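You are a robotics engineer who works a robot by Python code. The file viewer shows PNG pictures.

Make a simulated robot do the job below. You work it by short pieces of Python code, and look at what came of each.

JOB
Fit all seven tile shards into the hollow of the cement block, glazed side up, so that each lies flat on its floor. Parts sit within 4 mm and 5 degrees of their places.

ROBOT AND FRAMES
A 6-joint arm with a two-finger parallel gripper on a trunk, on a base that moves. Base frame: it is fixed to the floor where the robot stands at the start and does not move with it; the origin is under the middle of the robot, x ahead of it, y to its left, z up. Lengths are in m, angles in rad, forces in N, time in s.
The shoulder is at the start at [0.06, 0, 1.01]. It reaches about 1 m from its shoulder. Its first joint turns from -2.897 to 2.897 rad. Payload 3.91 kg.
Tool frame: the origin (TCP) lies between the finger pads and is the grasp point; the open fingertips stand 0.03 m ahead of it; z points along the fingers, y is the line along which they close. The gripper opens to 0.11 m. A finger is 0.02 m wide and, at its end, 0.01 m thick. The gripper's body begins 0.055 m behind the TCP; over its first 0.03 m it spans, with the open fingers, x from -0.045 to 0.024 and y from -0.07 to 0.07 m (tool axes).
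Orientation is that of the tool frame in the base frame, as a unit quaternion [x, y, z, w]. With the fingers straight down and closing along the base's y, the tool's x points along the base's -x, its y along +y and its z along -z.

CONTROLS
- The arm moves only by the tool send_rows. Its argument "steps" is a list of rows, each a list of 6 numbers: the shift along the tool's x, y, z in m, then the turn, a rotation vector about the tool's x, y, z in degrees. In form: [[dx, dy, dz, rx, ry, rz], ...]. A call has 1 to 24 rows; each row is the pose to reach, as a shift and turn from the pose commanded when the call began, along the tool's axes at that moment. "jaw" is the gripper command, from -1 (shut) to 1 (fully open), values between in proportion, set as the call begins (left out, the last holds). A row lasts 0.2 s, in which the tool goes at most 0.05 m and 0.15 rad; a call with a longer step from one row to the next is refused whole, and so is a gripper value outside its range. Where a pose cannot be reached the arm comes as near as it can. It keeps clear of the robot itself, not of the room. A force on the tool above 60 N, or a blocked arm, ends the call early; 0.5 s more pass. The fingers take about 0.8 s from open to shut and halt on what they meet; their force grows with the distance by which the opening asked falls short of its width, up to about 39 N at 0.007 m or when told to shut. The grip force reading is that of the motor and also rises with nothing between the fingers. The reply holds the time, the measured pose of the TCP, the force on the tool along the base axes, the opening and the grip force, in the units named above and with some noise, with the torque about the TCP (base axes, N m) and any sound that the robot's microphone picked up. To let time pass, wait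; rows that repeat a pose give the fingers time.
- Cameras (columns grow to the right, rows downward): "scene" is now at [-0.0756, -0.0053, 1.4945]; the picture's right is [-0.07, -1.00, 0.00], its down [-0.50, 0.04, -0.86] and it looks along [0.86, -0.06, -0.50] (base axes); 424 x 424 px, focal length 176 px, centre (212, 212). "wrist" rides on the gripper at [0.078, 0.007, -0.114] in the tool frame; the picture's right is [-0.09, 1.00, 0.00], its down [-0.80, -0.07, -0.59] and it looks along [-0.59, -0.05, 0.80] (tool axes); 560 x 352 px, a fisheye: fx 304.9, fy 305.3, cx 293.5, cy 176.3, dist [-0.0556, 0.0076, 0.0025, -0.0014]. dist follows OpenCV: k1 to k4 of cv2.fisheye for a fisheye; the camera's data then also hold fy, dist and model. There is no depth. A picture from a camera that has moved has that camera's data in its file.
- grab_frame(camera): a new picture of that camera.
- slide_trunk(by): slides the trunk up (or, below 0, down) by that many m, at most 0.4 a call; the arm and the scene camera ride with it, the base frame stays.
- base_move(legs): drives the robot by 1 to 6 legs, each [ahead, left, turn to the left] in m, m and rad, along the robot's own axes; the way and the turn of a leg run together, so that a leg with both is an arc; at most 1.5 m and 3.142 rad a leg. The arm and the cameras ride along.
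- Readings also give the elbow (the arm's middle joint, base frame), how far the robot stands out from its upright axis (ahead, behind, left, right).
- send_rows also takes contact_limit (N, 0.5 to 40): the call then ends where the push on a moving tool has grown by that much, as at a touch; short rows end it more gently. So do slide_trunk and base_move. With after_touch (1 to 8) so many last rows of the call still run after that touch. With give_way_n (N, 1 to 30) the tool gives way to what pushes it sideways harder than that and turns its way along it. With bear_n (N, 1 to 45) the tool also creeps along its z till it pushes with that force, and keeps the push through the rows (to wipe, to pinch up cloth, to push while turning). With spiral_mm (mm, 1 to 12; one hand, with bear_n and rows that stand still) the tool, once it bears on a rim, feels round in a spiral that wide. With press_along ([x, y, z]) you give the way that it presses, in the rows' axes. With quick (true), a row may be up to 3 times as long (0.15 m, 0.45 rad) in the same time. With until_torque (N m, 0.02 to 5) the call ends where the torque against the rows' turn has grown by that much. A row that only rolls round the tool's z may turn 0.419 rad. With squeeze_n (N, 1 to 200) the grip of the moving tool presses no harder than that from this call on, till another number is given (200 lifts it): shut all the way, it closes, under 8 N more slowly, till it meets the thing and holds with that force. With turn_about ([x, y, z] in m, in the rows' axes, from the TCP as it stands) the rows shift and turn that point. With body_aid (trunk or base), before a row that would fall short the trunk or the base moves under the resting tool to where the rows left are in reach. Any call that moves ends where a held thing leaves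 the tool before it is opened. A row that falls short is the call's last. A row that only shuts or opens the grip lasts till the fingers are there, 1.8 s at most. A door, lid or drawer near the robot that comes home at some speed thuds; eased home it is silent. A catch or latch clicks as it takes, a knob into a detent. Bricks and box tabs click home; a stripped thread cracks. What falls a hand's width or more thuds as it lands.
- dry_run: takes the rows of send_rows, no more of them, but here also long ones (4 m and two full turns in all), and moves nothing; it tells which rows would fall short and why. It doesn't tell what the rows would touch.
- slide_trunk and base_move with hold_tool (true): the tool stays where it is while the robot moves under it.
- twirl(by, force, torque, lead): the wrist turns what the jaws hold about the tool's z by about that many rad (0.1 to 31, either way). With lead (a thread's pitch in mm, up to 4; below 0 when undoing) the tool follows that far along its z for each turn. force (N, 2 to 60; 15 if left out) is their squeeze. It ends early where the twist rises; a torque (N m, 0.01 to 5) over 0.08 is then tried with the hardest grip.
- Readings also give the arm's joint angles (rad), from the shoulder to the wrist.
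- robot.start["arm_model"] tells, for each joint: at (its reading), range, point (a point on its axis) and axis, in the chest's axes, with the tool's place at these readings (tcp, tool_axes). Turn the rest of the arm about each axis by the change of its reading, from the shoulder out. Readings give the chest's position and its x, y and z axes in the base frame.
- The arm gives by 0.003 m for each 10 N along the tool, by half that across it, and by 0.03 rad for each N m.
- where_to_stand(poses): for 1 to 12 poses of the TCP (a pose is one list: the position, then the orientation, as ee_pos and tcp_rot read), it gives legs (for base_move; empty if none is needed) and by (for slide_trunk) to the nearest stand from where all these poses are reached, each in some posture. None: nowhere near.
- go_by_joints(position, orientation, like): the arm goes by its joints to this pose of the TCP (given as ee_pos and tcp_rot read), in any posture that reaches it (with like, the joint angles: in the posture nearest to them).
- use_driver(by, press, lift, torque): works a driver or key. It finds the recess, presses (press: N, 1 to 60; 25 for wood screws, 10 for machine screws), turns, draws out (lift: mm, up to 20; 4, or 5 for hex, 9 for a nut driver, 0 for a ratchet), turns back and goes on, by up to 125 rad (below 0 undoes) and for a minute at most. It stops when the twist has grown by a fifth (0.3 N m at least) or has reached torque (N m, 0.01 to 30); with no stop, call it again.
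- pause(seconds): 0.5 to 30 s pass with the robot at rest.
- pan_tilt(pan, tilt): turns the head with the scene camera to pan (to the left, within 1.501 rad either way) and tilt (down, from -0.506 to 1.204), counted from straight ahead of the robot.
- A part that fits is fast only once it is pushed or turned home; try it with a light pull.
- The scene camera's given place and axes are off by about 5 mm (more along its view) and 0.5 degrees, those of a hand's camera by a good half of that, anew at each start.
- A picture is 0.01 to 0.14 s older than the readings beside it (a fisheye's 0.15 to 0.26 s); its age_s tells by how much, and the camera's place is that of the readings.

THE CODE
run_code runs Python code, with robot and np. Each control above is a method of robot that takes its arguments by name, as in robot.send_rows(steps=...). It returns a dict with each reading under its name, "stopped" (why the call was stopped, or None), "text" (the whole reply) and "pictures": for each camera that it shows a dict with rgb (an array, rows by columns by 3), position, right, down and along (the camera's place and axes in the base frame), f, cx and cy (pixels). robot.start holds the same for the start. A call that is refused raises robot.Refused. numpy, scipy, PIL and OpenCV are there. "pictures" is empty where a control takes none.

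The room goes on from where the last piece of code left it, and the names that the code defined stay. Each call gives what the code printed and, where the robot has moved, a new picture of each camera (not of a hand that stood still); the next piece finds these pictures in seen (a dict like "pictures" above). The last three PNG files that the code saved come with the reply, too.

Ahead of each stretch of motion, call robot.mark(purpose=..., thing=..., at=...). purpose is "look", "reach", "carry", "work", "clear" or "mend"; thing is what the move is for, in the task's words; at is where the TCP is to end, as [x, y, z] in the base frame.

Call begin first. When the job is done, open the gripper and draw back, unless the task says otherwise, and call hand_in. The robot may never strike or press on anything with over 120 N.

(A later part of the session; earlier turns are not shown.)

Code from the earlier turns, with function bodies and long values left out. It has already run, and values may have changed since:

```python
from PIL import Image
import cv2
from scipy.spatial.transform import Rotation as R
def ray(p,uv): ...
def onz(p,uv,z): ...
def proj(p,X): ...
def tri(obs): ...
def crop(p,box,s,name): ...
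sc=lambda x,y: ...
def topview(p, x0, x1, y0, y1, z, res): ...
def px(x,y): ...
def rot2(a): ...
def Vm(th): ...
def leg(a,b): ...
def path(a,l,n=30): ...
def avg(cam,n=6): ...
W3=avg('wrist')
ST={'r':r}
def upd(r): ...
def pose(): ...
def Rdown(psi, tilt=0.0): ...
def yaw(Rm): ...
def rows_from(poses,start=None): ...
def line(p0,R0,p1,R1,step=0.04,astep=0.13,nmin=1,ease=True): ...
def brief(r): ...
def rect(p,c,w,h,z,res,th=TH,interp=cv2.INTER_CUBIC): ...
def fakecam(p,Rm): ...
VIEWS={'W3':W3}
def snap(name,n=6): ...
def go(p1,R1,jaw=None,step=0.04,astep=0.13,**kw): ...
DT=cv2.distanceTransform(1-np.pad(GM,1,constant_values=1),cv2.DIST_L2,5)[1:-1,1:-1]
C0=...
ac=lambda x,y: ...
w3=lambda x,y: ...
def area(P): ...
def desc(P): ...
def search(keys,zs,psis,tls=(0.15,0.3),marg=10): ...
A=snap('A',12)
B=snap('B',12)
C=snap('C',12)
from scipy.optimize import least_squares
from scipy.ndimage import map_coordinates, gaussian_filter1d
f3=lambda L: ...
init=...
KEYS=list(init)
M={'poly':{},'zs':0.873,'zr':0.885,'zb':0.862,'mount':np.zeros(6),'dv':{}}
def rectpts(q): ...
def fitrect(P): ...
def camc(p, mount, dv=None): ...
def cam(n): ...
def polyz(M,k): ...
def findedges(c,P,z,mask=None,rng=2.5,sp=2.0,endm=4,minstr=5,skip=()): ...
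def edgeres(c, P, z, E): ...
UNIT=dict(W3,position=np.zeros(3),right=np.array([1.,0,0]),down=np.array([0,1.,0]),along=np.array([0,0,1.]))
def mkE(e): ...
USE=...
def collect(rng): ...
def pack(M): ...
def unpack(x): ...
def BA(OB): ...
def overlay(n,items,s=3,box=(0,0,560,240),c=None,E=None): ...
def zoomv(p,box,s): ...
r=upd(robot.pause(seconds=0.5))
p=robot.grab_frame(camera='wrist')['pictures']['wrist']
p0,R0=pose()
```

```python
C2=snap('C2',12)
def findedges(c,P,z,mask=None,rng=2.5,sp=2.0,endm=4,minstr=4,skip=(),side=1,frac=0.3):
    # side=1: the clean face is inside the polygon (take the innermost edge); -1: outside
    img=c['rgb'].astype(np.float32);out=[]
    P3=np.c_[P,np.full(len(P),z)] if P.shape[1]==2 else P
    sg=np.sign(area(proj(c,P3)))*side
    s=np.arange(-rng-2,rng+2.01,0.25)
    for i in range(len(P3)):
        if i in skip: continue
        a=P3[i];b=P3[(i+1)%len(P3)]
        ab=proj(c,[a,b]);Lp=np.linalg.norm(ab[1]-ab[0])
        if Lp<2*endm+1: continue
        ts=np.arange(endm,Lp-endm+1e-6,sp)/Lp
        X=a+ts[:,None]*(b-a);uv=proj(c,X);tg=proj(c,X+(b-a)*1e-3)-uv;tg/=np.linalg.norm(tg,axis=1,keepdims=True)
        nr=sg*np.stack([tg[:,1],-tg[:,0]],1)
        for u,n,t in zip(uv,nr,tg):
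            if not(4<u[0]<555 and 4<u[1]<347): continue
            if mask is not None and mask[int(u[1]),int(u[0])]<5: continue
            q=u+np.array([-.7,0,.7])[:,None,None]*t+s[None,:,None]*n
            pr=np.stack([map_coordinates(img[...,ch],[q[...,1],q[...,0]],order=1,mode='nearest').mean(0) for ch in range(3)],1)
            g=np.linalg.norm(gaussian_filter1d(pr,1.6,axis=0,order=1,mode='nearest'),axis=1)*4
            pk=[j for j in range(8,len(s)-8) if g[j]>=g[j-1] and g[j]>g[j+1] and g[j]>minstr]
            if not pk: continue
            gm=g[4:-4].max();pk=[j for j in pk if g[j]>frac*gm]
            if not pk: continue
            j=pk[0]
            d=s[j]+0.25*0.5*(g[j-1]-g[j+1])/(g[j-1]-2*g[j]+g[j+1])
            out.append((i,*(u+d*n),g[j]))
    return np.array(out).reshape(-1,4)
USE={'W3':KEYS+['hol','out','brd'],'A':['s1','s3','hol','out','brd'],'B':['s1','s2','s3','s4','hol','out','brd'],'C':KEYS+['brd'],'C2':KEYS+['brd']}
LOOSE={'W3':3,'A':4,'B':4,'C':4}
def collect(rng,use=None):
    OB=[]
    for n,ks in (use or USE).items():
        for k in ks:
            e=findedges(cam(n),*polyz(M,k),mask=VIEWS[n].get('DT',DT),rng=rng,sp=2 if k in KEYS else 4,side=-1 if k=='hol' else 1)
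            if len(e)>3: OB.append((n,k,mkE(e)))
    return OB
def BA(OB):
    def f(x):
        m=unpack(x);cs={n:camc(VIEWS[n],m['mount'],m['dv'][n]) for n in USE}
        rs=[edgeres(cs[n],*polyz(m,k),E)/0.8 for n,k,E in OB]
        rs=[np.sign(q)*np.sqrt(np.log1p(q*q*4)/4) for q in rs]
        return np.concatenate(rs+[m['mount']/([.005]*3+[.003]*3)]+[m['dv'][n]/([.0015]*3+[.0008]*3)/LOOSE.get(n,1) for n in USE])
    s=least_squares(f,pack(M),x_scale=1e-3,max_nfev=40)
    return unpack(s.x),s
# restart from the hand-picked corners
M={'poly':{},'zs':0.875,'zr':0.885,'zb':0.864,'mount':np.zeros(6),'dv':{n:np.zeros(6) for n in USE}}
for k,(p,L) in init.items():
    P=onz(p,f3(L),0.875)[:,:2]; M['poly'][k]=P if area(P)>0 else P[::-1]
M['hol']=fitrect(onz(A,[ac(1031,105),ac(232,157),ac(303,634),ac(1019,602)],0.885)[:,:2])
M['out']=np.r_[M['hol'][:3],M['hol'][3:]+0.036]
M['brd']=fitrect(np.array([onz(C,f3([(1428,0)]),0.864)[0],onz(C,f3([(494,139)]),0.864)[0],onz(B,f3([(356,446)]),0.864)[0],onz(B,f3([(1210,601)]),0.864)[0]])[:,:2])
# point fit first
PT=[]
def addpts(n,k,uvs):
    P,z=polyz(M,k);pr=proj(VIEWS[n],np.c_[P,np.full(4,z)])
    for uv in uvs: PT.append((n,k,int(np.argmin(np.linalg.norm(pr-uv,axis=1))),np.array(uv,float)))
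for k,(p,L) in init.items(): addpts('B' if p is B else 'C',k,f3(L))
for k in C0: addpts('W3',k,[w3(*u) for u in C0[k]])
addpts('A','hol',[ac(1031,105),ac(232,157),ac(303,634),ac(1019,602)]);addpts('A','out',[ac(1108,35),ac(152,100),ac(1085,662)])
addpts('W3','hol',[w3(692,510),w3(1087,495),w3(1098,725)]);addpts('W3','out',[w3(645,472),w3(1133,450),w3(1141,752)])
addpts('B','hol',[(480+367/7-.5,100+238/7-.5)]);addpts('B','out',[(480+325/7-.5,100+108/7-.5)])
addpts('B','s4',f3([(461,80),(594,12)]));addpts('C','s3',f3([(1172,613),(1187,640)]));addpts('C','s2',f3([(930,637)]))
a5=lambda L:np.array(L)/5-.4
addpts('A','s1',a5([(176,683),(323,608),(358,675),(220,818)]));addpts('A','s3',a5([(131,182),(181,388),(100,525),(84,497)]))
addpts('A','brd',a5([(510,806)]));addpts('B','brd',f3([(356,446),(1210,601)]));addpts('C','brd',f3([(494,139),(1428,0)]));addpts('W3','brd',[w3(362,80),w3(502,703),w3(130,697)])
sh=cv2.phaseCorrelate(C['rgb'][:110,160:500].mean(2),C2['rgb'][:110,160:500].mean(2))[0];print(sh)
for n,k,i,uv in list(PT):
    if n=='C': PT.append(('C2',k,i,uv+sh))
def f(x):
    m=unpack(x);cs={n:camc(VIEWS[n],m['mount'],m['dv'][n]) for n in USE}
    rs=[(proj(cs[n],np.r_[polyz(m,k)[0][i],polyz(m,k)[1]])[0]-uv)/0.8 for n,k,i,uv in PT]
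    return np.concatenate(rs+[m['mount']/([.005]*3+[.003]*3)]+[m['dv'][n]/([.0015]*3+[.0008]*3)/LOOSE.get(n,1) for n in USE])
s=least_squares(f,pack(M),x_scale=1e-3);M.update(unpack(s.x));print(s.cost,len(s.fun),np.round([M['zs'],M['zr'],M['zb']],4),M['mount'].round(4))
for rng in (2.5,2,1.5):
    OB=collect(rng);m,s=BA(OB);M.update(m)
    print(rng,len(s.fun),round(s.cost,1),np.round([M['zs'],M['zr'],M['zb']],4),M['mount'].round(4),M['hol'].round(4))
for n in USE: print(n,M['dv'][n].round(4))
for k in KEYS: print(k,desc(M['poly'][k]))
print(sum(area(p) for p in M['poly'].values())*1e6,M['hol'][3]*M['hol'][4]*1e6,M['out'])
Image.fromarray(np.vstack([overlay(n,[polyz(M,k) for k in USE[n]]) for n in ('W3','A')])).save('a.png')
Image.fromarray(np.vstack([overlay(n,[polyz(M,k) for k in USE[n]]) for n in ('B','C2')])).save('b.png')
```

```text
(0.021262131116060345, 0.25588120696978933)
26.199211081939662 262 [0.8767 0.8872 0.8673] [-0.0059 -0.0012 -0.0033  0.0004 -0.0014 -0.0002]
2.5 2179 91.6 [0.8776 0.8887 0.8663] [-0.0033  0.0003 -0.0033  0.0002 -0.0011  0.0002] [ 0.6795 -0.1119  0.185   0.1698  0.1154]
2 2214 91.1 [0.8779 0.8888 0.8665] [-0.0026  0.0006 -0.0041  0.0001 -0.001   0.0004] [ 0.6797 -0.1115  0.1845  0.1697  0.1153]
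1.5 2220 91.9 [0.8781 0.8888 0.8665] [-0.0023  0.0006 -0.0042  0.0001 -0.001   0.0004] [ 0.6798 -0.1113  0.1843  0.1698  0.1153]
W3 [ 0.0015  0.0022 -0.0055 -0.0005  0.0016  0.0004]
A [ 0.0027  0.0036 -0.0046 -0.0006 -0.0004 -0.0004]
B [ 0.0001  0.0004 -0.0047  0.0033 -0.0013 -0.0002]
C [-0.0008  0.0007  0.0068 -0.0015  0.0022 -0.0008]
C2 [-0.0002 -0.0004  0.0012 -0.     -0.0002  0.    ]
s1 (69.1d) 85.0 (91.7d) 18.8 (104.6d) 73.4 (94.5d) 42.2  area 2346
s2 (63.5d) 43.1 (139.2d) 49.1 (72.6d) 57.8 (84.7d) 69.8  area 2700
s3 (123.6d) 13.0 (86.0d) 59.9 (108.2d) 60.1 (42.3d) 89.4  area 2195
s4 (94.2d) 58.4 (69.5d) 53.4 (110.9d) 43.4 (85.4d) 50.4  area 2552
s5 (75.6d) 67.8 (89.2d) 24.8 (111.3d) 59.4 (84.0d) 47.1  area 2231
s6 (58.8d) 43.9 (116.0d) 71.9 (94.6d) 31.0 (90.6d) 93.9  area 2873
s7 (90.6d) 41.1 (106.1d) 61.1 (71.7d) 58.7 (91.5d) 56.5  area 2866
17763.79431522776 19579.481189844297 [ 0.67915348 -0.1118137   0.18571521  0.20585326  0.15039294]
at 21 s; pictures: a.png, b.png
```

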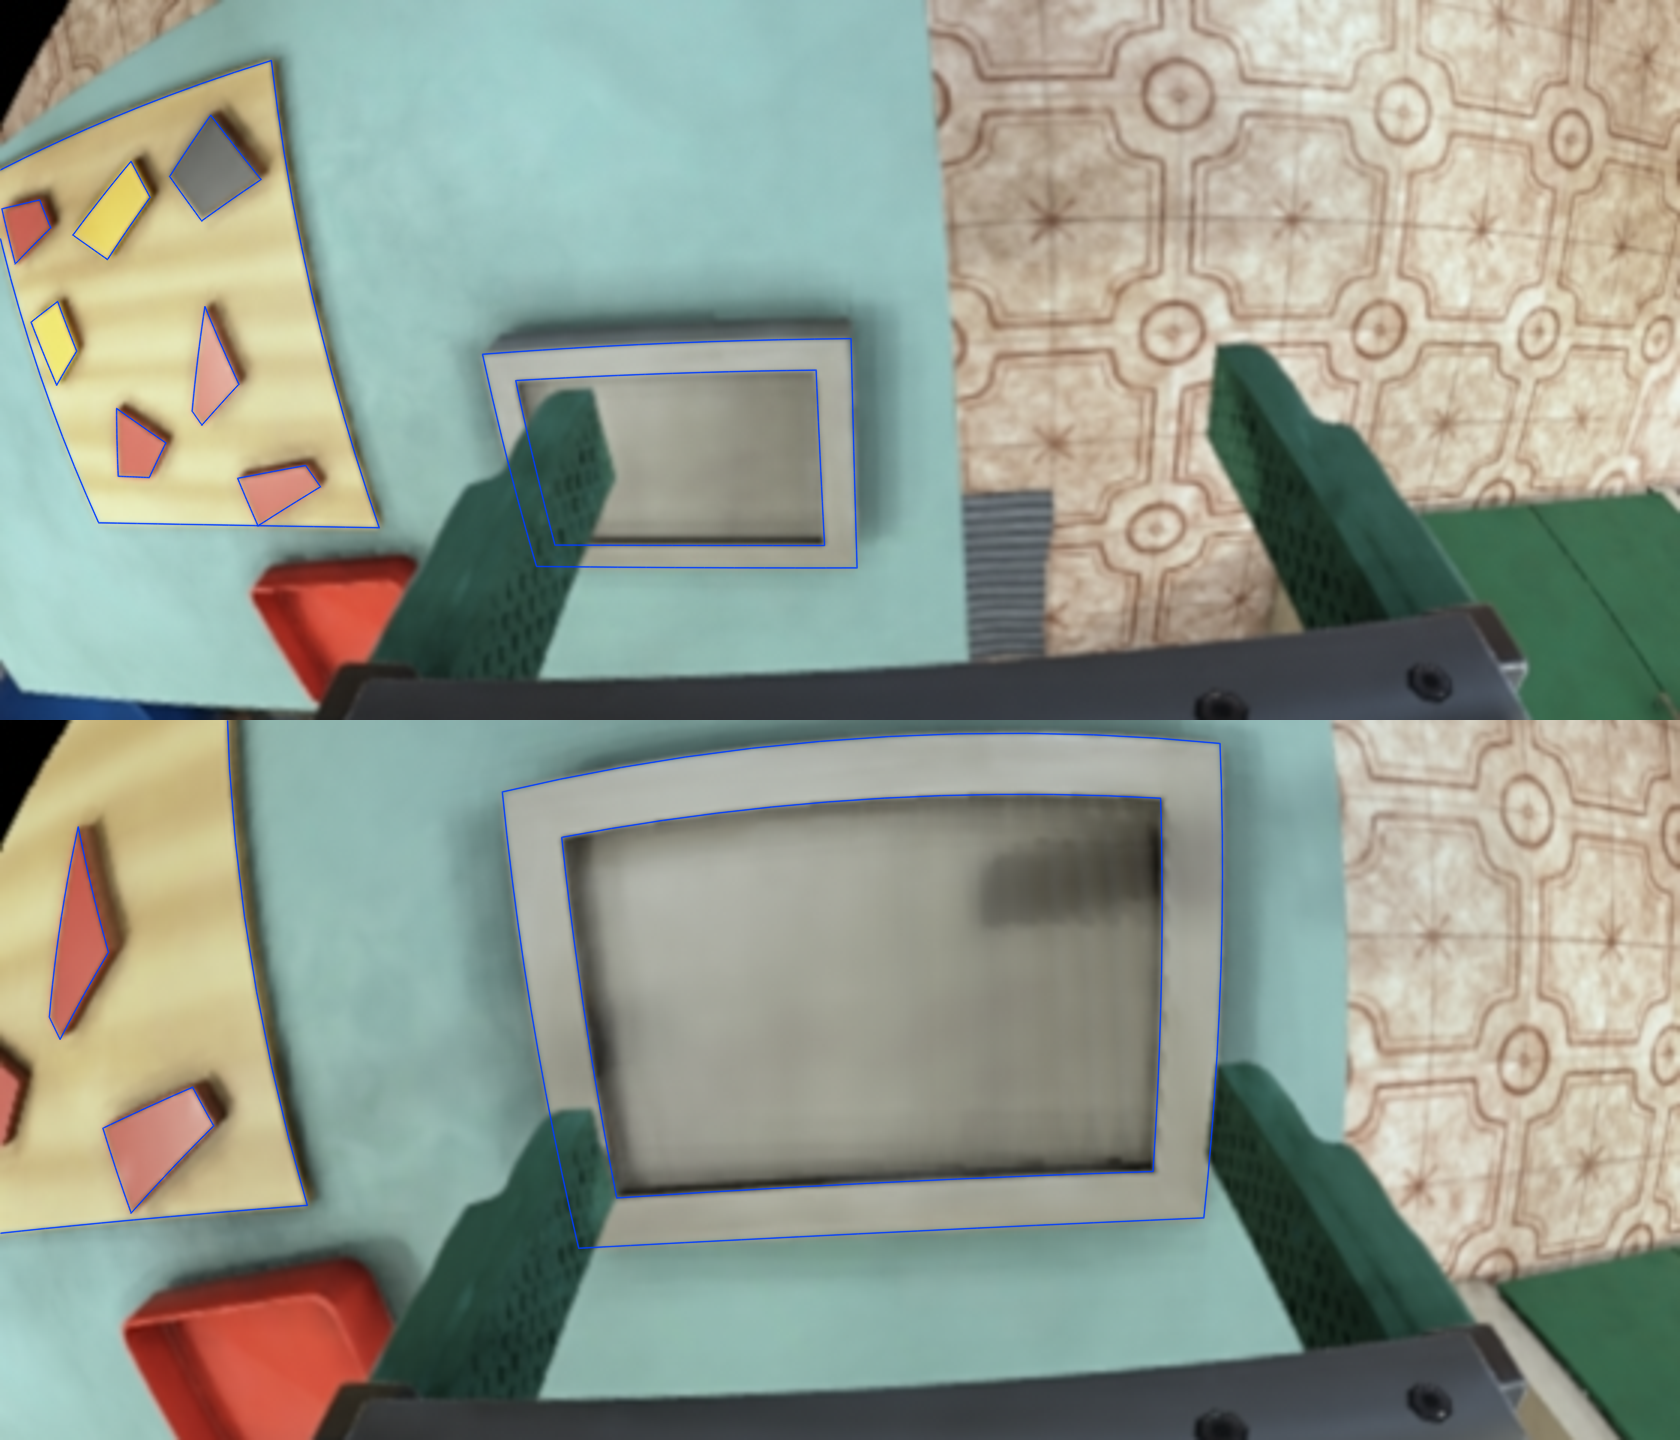

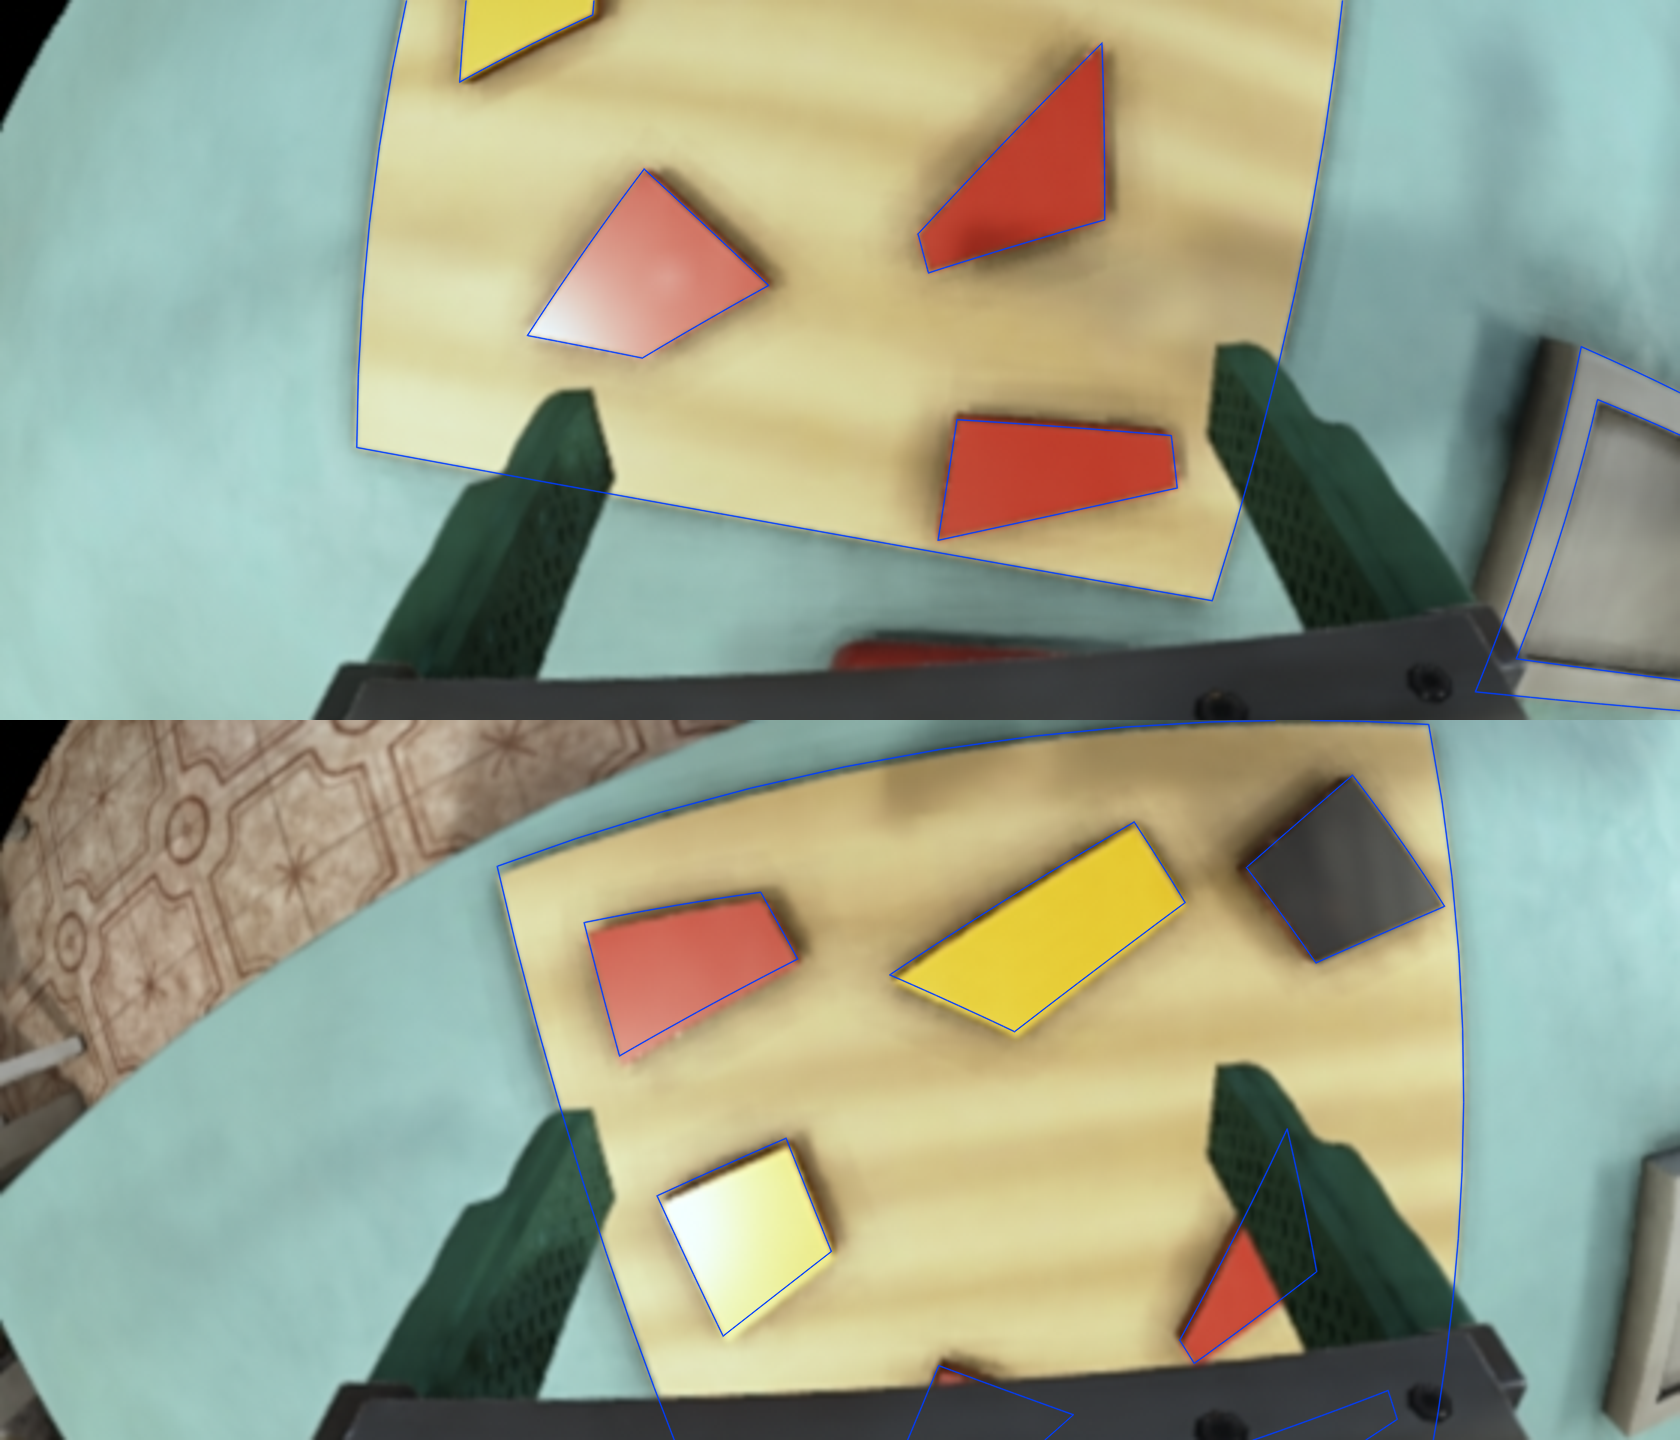

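```python
PT=[(n,k,i,uv if n!='C2' else uv-sh+[2.5,3.8]) for n,k,i,uv in PT]
s=least_squares(f,pack(M),x_scale=1e-3);M.update(unpack(s.x));print(s.cost,len(s.fun),np.round([M['zs'],M['zr'],M['zb']],4),M['mount'].round(4))
for rng in (2.5,2,1.5):
    OB=collect(rng);m,s=BA(OB);M.update(m)
    print(rng,len(s.fun),round(s.cost,1),np.round([M['zs'],M['zr'],M['zb']],4),M['mount'].round(4),M['hol'].round(4))
for n in USE: print(n,M['dv'][n].round(4))
for k in KEYS: print(k,desc(M['poly'][k]))
print(sum(area(p) for p in M['poly'].values())*1e6,M['hol'][3]*M['hol'][4]*1e6,M['out'])
Image.fromarray(overlay('C2',[polyz(M,k) for k in USE['C2']])).save('b.png')
try:
    import shapely;print(shapely.__version__)
except Exception as e: print(e)
```

```text
27.392834870137303 262 [0.8787 0.889  0.8692] [-0.0046 -0.0011 -0.0059 -0.0006 -0.0011  0.0001]
2.5 2315 57.8 [0.8788 0.8893 0.8671] [-0.0029  0.0012 -0.0036 -0.0004 -0.0008  0.0003] [ 0.6796 -0.111   0.1884  0.1697  0.1153]
2 2326 56.1 [0.8787 0.8893 0.867 ] [-0.003   0.0012 -0.0037 -0.0004 -0.0008  0.0003] [ 0.6796 -0.111   0.1882  0.1697  0.1153]
1.5 2320 54.2 [0.8787 0.8893 0.8671] [-0.003   0.0012 -0.0036 -0.0004 -0.0008  0.0003] [ 0.6796 -0.111   0.1883  0.1697  0.1153]
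W3 [ 0.0013  0.0015 -0.0015  0.0001  0.0016  0.0005]
A [ 0.0022  0.0027 -0.0005 -0.0011 -0.0001 -0.0002]
B [ 0.0005  0.     -0.0001  0.0024  0.0001 -0.0002]
C [ 0.0005 -0.0016  0.0151 -0.0024  0.0037 -0.0008]
C2 [-0.0001 -0.0002 -0.0004  0.0001 -0.0004  0.    ]
s1 (69.2d) 84.8 (91.6d) 18.8 (104.7d) 73.3 (94.5d) 42.2  area 2340
s2 (63.5d) 43.0 (139.2d) 49.0 (72.6d) 57.7 (84.7d) 69.7  area 2690
s3 (123.4d) 12.9 (86.3d) 59.8 (108.1d) 60.0 (42.2d) 89.3  area 2187
s4 (94.3d) 58.5 (69.4d) 53.4 (110.9d) 43.5 (85.4d) 50.4  area 2552
s5 (75.4d) 68.1 (88.5d) 24.7 (111.7d) 59.3 (84.4d) 46.7  area 2217
s6 (58.6d) 43.9 (116.0d) 71.7 (95.1d) 30.7 (90.3d) 94.1  area 2859
s7 (90.9d) 40.9 (106.0d) 61.1 (71.8d) 58.6 (91.4d) 56.4  area 2853
17697.630530935472 19556.691714667035 [ 0.67900048 -0.11144864  0.18965305  0.2057364   0.15030892]
No module named 'shapely'
at 21 s; pictures: b.png
```

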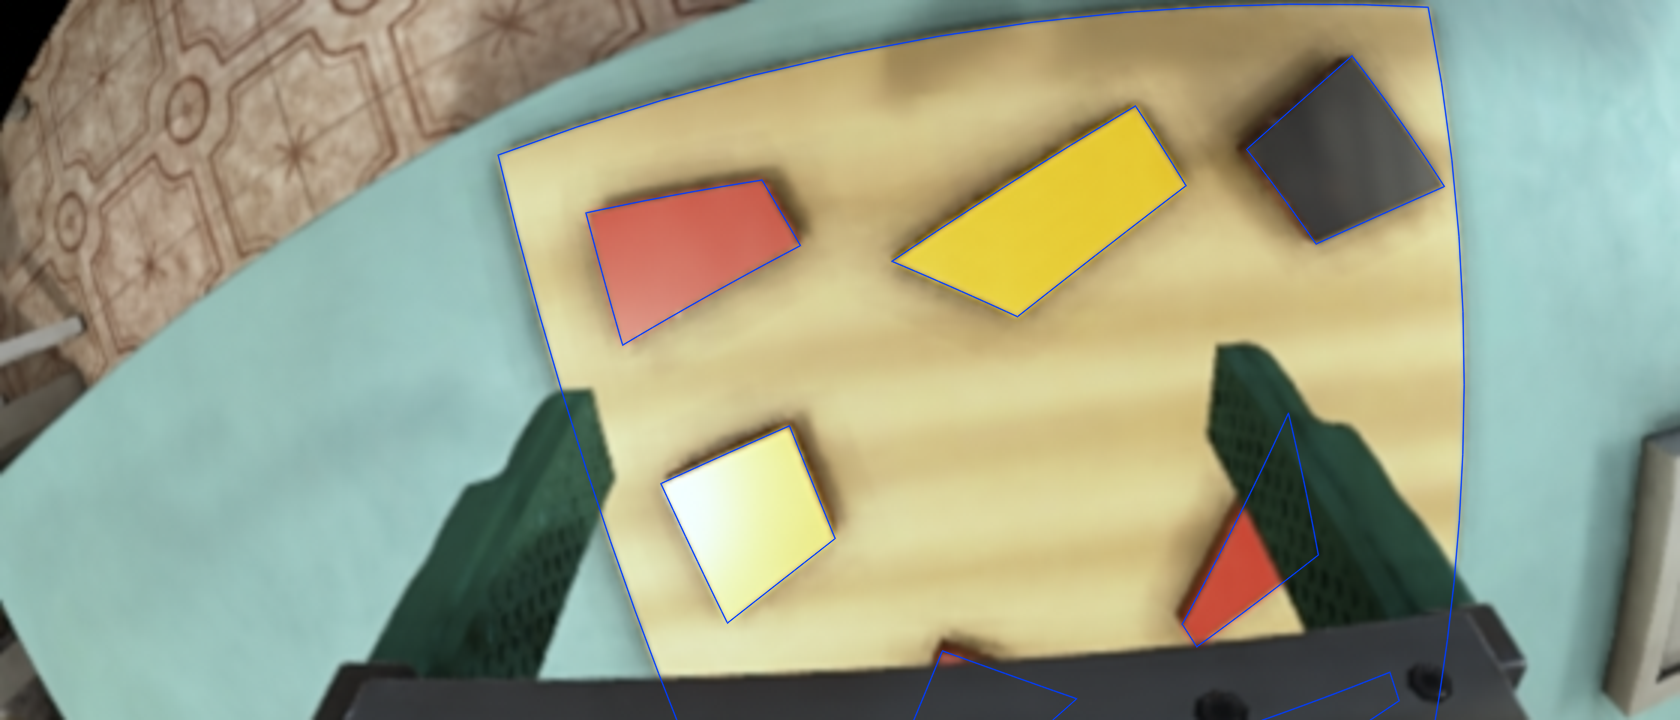

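```python
import itertools
def centroid(P):
    x,y=P[:,0],P[:,1];cr=x*np.roll(y,-1)-np.roll(x,-1)*y
    return np.array([np.sum((x+np.roll(x,-1))*cr),np.sum((y+np.roll(y,-1))*cr)])/(3*cr.sum())
def normals(P):
    e=np.roll(P,-1,0)-P;e=e/np.linalg.norm(e,axis=1,keepdims=True);return np.stack([e[:,1],-e[:,0]],1)
def offset(P,d):
    n=normals(P);n0=np.roll(n,1,0);return P+d*(n+n0)/(1+np.sum(n*n0,1))[:,None]
def angs(P):
    e=np.roll(P,-1,0)-P;an=np.arctan2(e[:,1],e[:,0]);return 180-np.degrees((an-np.roll(an,1)+np.pi)%(2*np.pi)-np.pi)
SHP={k:M['poly'][k]-centroid(M['poly'][k]) for k in KEYS}
D={frozenset([k]):[(offset(SHP[k],0.0012),{k:(0.,np.zeros(2))},0.)] for k in KEYS}
def merges(a,b):
    Pa,la,ca=a;Pb,lb,cb=b;out=[]
    Aa,Ab=angs(Pa),angs(Pb);na,nb=len(Pa),len(Pb)
    for i in range(na):
        ea=Pa[(i+1)%na]-Pa[i];La=np.linalg.norm(ea)
        for j in range(nb):
            eb=Pb[(j+1)%nb]-Pb[j];Lb=np.linalg.norm(eb)
            if abs(La-Lb)>0.004: continue
            s1=Aa[i]+Ab[(j+1)%nb];s2=Aa[(i+1)%na]+Ab[j]
            if s1>185 or s2>185: continue
            th=np.arctan2(-ea[1],-ea[0])-np.arctan2(eb[1],eb[0]);Rm=rot2(th)
            t=(Pa[i]+ea/2)-Rm@(Pb[j]+eb/2);Q=Pb@Rm.T+t
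            pts=[];c=ca+cb+((La-Lb)/0.0015)**2
            if s2<175: pts.append((Pa[(i+1)%na]+Q[j])/2)
            else: c+=((s2-180)/2)**2
            pts+=[Pa[(i+k)%na] for k in range(2,na)]
            if s1<175: pts.append((Pa[i]+Q[(j+1)%nb])/2)
            else: c+=((s1-180)/2)**2
            pts+=[Q[(j+k)%nb] for k in range(2,nb)]
            if s1<175 and s2<175: c+=6
            elif s1<175 or s2<175: c+=3
            l=dict(la);l.update({k:(a_+th,Rm@t_+t) for k,(a_,t_) in lb.items()})
            out.append((np.array(pts),l,c))
    return out
for n in range(2,8):
    for S in itertools.combinations(KEYS,n):
        S=frozenset(S);res=[];first=min(S)
        for m_ in range(1,n):
            for a_ in itertools.combinations(S,m_):
                a_=frozenset(a_)
                if first not in a_: continue
                for x in D.get(a_,[]):
                    for y in D.get(S-a_,[]): res+=merges(x,y)
        res.sort(key=lambda t:t[2]);D[S]=res[:40]
full=D[frozenset(KEYS)];print(len(full))
for P,l,c in full[:6]: print(round(c,1),desc(P))
im=np.full((900,1500,3),255,np.uint8)
COL={'s1':(220,60,50),'s2':(240,130,120),'s3':(180,30,30),'s4':(250,230,90),'s5':(255,90,90),'s6':(230,190,30),'s7':(90,90,90)}
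for q,(P,l,c) in enumerate(full[:6]):
    o=np.array([250+500*(q%3),225+450*(q//3)]);c0=P.mean(0)
    for k,(a_,t_) in l.items():
        Q=((SHP[k]@rot2(a_).T+t_-c0)*[2000,-2000]+o).astype(np.int32);cv2.fillPoly(im,[Q],COL[k]);cv2.putText(im,k,tuple(map(int,Q.mean(0))),0,.6,(0,0,0),2)
Image.fromarray(im).save('a.png')
```

```text
8
4.2 (106.0d) 177.7 (74.3d) 113.8 (105.9d) 178.5 (73.8d) 114.6  area 19556
4.3 (106.0d) 177.7 (74.3d) 113.8 (105.9d) 178.5 (73.8d) 114.6  area 19556
4.5 (89.8d) 170.5 (90.5d) 114.5 (89.3d) 171.1 (90.4d) 113.9  area 19507
4.6 (89.8d) 170.5 (90.5d) 114.5 (89.3d) 171.1 (90.4d) 113.9  area 19507
4.6 (106.0d) 177.7 (74.3d) 113.8 (105.9d) 178.5 (73.8d) 114.6  area 19556
4.6 (106.0d) 177.7 (74.3d) 113.8 (105.9d) 178.5 (73.8d) 114.6  area 19556
at 21 s; pictures: a.png
```

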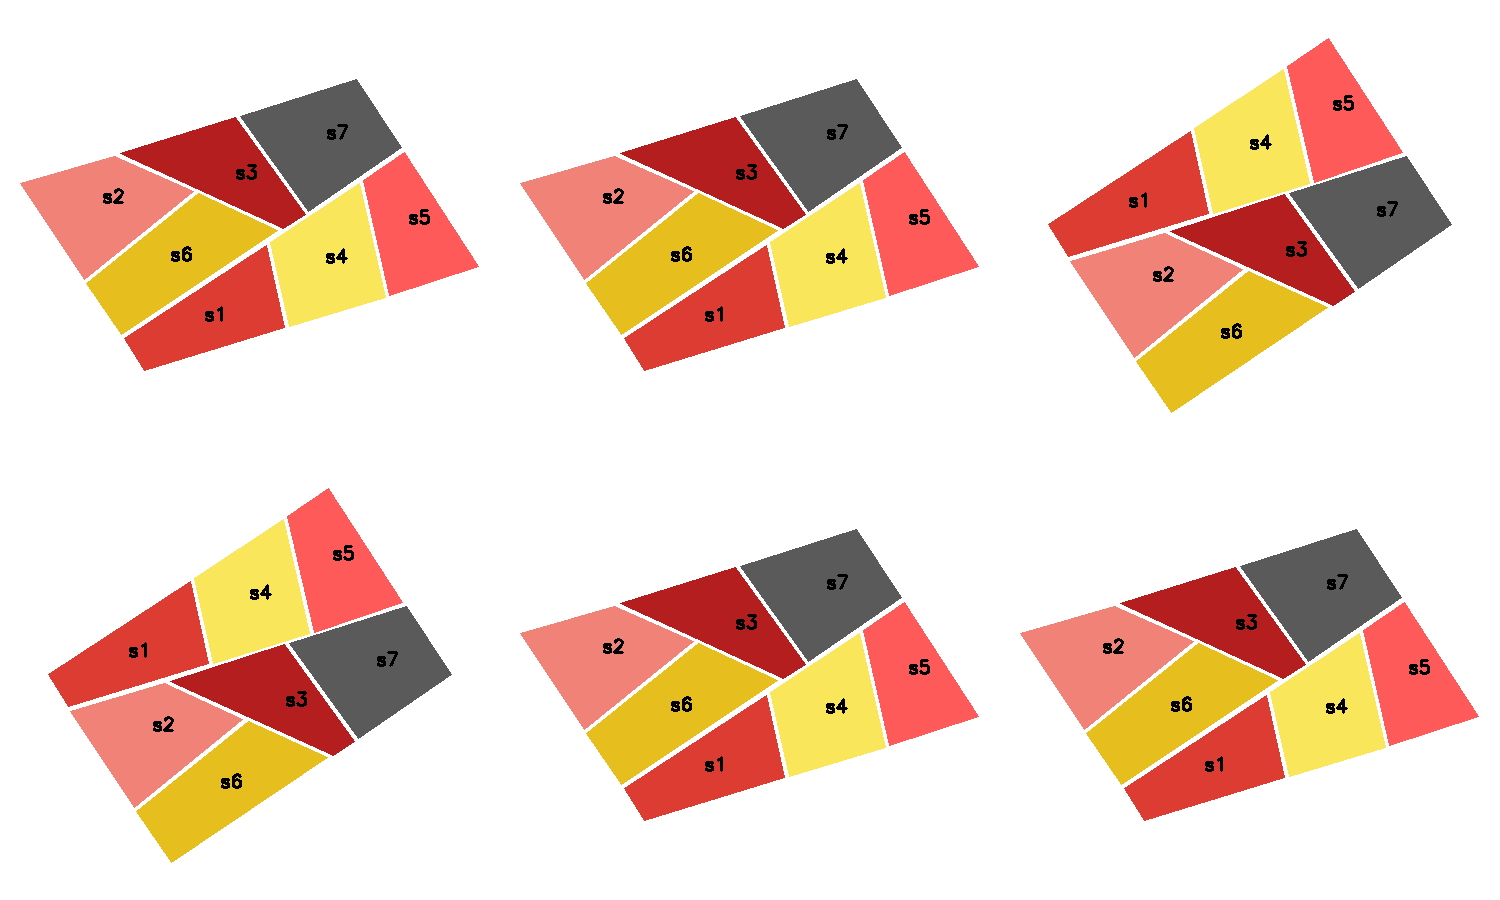

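```python
P,l,c=full[2]
e=P[1]-P[0];th0=-np.arctan2(e[1],e[0]);c0=P.mean(0)
LAY={k:np.r_[rot2(th0)@(t_-c0),a_+th0] for k,(a_,t_) in l.items()}
def place(S,q): return S@rot2(q[2]).T+q[:2]
def contacts(LAY,L,W):
    Ps={k:place(SHP[k],LAY[k]) for k in KEYS};out=[]
    for k in KEYS:
        P=Ps[k];n=normals(P)
        for i in range(4):
            a,b=P[i],P[(i+1)%4]
            for ax in (0,1):
                for sg in (-1,1):
                    if n[i][ax]*sg>0.99 and abs((a[ax]+b[ax])/2*sg-(L,W)[ax]/2)<0.004: out+=[(k,i,t,'w',(ax,sg)) for t in (0,1)]
            for k2 in KEYS:
                if k2<=k: continue
                Q=Ps[k2];n2=normals(Q)
                for j in range(4):
                    if n[i]@n2[j]<-0.995:
                        ts=sorted([(q-a)@(b-a)/((b-a)@(b-a)) for q in (Q[j],Q[(j+1)%4])]);t0,t1=max(0,ts[0]),min(1,ts[1])
                        if (t1-t0)*np.linalg.norm(b-a)>0.005 and abs((a+(b-a)*(t0+t1)/2-Q[j])@n2[j])<0.005: out+=[(k,i,t,k2,j) for t in (t0,t1)]
    return out
def gaps(Ps,CT,L,W):
    g=[]
    for k,i,t,k2,j in CT:
        p=Ps[k][i]*(1-t)+Ps[k][(i+1)%4]*t
        g.append((L,W)[j[0]]/2-p[j[0]]*j[1] if k2=='w' else (p-Ps[k2][j])@normals(Ps[k2])[j])
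    return np.array(g)
def solve_layout():
    global LAY,CT
    L,W=M['hol'][3:5];CT=contacts(LAY,L,W);isw=np.array([c[3]=='w' for c in CT])
    def f(x):
        Ps={k:place(SHP[k],x[3*i:3*i+3]) for i,k in enumerate(KEYS)}
        return (gaps(Ps,CT,L,W)-np.where(isw,x[-1],x[-2]))*1000
    s=least_squares(f,np.r_[np.concatenate([LAY[k] for k in KEYS]),.002,.0012],x_scale=1e-3)
    LAY={k:s.x[3*i:3*i+3] for i,k in enumerate(KEYS)}
    print('gap, wall gap',s.x[-2:]*1000,'rms',s.fun.std(),np.abs(s.fun).max())
solve_layout()
for k in KEYS: print(k,LAY[k].round(4),(place(SHP[k],LAY[k])*1000).round(1).tolist())
im=np.full((800,1100,3),255,np.uint8);o=np.array([550,400]);L,W=M['hol'][3:5]
cv2.polylines(im,[(rectpts([0,0,0,L,W])*[5500,-5500]+o).astype(np.int32)],True,(0,0,0),1)
for k in KEYS:
    Q=(place(SHP[k],LAY[k])*[5500,-5500]+o).astype(np.int32);cv2.fillPoly(im,[Q],COL[k]);cv2.putText(im,k,tuple(map(int,Q.mean(0))),0,.9,(0,0,0),2)
    for i in range(4): cv2.putText(im,f'e{i}',tuple(map(int,(Q[i]+Q[(i+1)%4])/2*.8+.2*Q.mean(0))),0,.5,(0,0,255),1)
Image.fromarray(im).save('a.png')
Image.fromarray(np.hstack([np.array(Image.fromarray(B['rgb']).crop(b).resize((720,900),Image.BICUBIC)) for b in ((140,110,220,210),(390,100,470,200))])).save('b.png')
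CAMT=np.array([0.078,0.007,-0.114])
TC=dict(W3,position=CAMT,right=np.array([-0.0885,0.9961,0.001]),down=np.array([-0.801,-0.070,-0.5944]),along=np.array([-0.592,-0.0533,0.804]))
tc=camc(TC,M['mount'])
for uv,y in [((197.3,129.5),-.05485),((204.3,159),-.05485),((405.3,114.8),.05485),((402.3,144.5),.05485)]:
    d=ray(tc,uv)[0];print(tc['position']+d*(y-tc['position'][1])/d[1])
```

```text
gap, wall gap [1.68284726 1.75754676] rms 0.2817564793998958 0.7839329071657108
s1 [ 0.0396 -0.0406  2.5578] [[-1.8, -55.4], [83.0, -55.6], [83.6, -36.8], [13.2, -16.1]]
s2 [ 0.0558 -0.0023  2.0068] [[13.5, 16.3], [36.2, -20.2], [83.0, -34.9], [82.9, 22.8]]
s3 [-0.004   0.015   0.9267] [[-12.5, 55.7], [-25.4, 56.1], [-23.4, -3.7], [34.3, -20.4]]
s4 [-0.0227 -0.0319  2.4719] [[-36.5, -1.2], [-57.2, -55.9], [-3.8, -56.0], [11.8, -15.5]]
s5 [-0.0656 -0.0216  1.1237] [[-82.8, 12.1], [-83.5, -56.0], [-58.9, -55.6], [-37.8, -0.2]]
s6 [0.0402 0.0393 2.5609] [[-10.8, 55.8], [12.0, 18.3], [83.4, 24.9], [83.3, 55.6]]
s7 [-0.0529  0.0304  2.4044] [[-83.2, 55.4], [-83.5, 14.5], [-24.9, -2.7], [-26.8, 55.9]]
[ 0.00619566 -0.05485     0.0350274 ]
[-0.01302832 -0.05485     0.03344392]
[0.01661836 0.05485    0.01359192]
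[3.07290212e-05 5.48500000e-02 1.33772474e-02]
at 21 s; pictures: a.png, b.png
```

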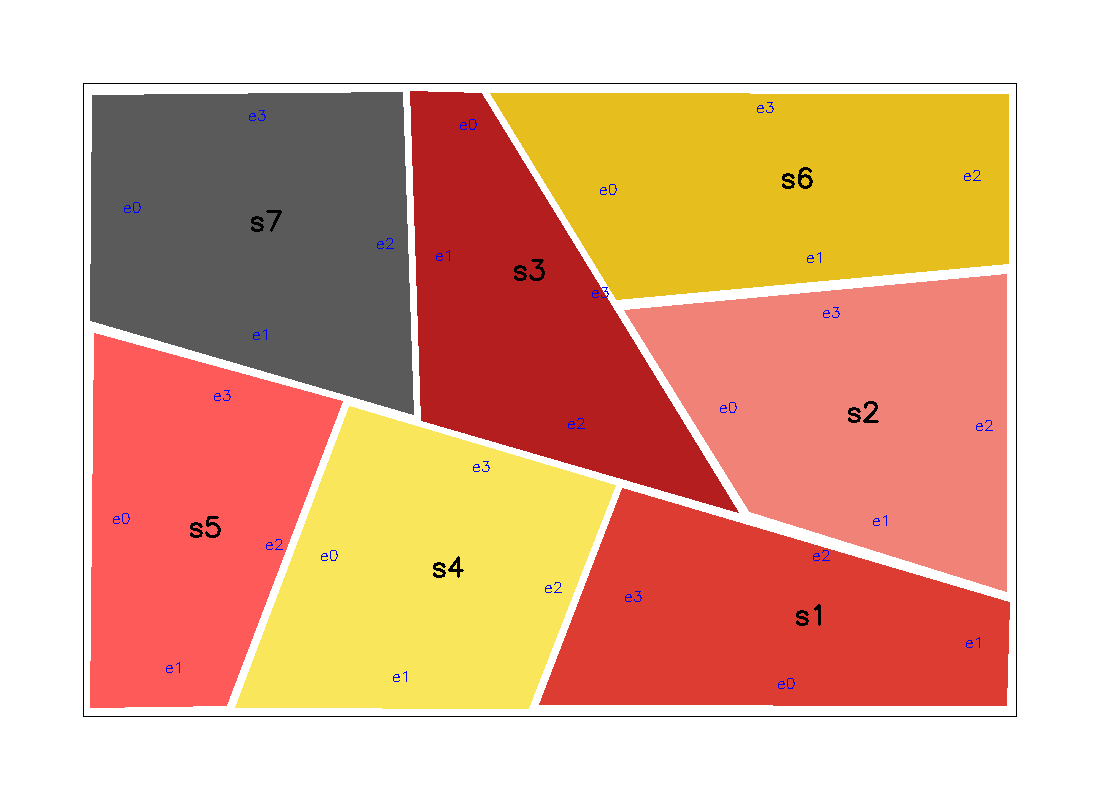

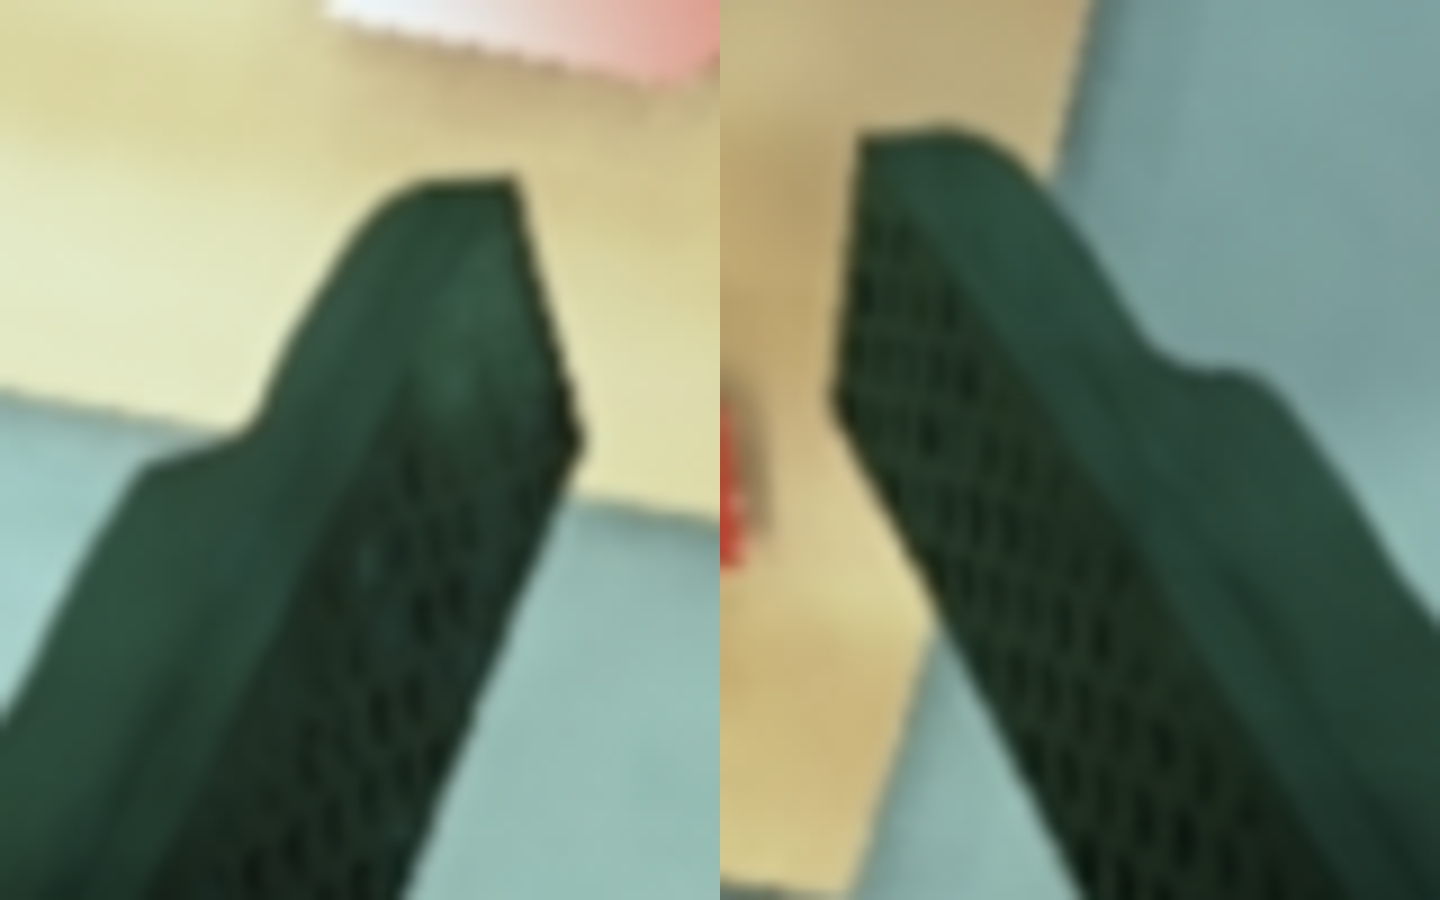

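```python
TIPS=np.array([(196.9,128.9),(204.7,158.4),(404.9,113.9),(401.6,143.6)])
def tipmodel(w,wd,zt=0.03): return np.array([[w/2,-wd/2,zt],[-w/2,-wd/2,zt],[w/2,wd/2,zt],[-w/2,wd/2,zt]])
def ft(x):
    c=camc(TC,x[:6]);return np.r_[(proj(c,tipmodel(x[6],0.1097))-TIPS).ravel()/0.3,(x[:3]-M['mount'][:3])/0.004]
s=least_squares(ft,np.r_[M['mount'],0.018],x_scale=1e-3);print(s.x.round(4),s.fun.round(2));print(camc(TC,s.x[:6])['position'])
MF=s.x.copy()
# wall band profile: unproject the far wall onto its vertical plane
def wallprof(n,i,zs):
    c=cam(n);P=rectpts(M['hol']);a,b=P[i],P[(i+1)%4];ts=np.linspace(.1,.6,60)
    out=[]
    for z in zs:
        uv=proj(c,np.c_[a+ts[:,None]*(b-a),np.full(60,z)]);out.append(map_coordinates(c['rgb'].astype(float).mean(2),[uv[:,1],uv[:,0]],order=1).mean())
    return np.array(out)
zs=M['zr']-np.arange(-4,16,1)*0.001
for n in('A','W3'): print(n,wallprof(n,2,zs).round())
# free quadrilateral fit of the hollow in view A
E=[o for o in OB if o[0]=='A' and o[1]=='hol'][0][2]
s=least_squares(lambda x:edgeres(cam('A'),x.reshape(4,2),M['zr'],E),rectpts(M['hol']).ravel(),x_scale=1e-3,loss='soft_l1',f_scale=.3);print(desc(s.x.reshape(4,2)),s.fun.std())
Image.fromarray(rect(cam('A'),M['hol'][:2],0.23,0.17,M['zr'],0.0002,th=M['hol'][2])).save('a.png')
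```

```text
[-0.0027  0.0023 -0.0005 -0.0045 -0.0016  0.006   0.0185] [-0.25  0.71  0.25 -1.13 -0.32 -0.65  0.38  1.06  0.07  0.25  0.79]
[ 0.0761767   0.00232573 -0.10822047]
A [162. 155. 141. 123. 103.  82.  65.  55.  51.  55.  63.  72.  82.  90.
  97. 101. 104. 106. 109. 111.]
W3 [150. 145. 138. 125. 112.  99.  86.  72.  62.  66.  70.  75.  87.  99.
 111. 117. 124. 130. 132. 134.]
(90.0d) 169.6 (89.9d) 115.4 (90.1d) 169.6 (90.0d) 115.3  area 19563 0.17253360288160433
at 21 s; pictures: a.png
```

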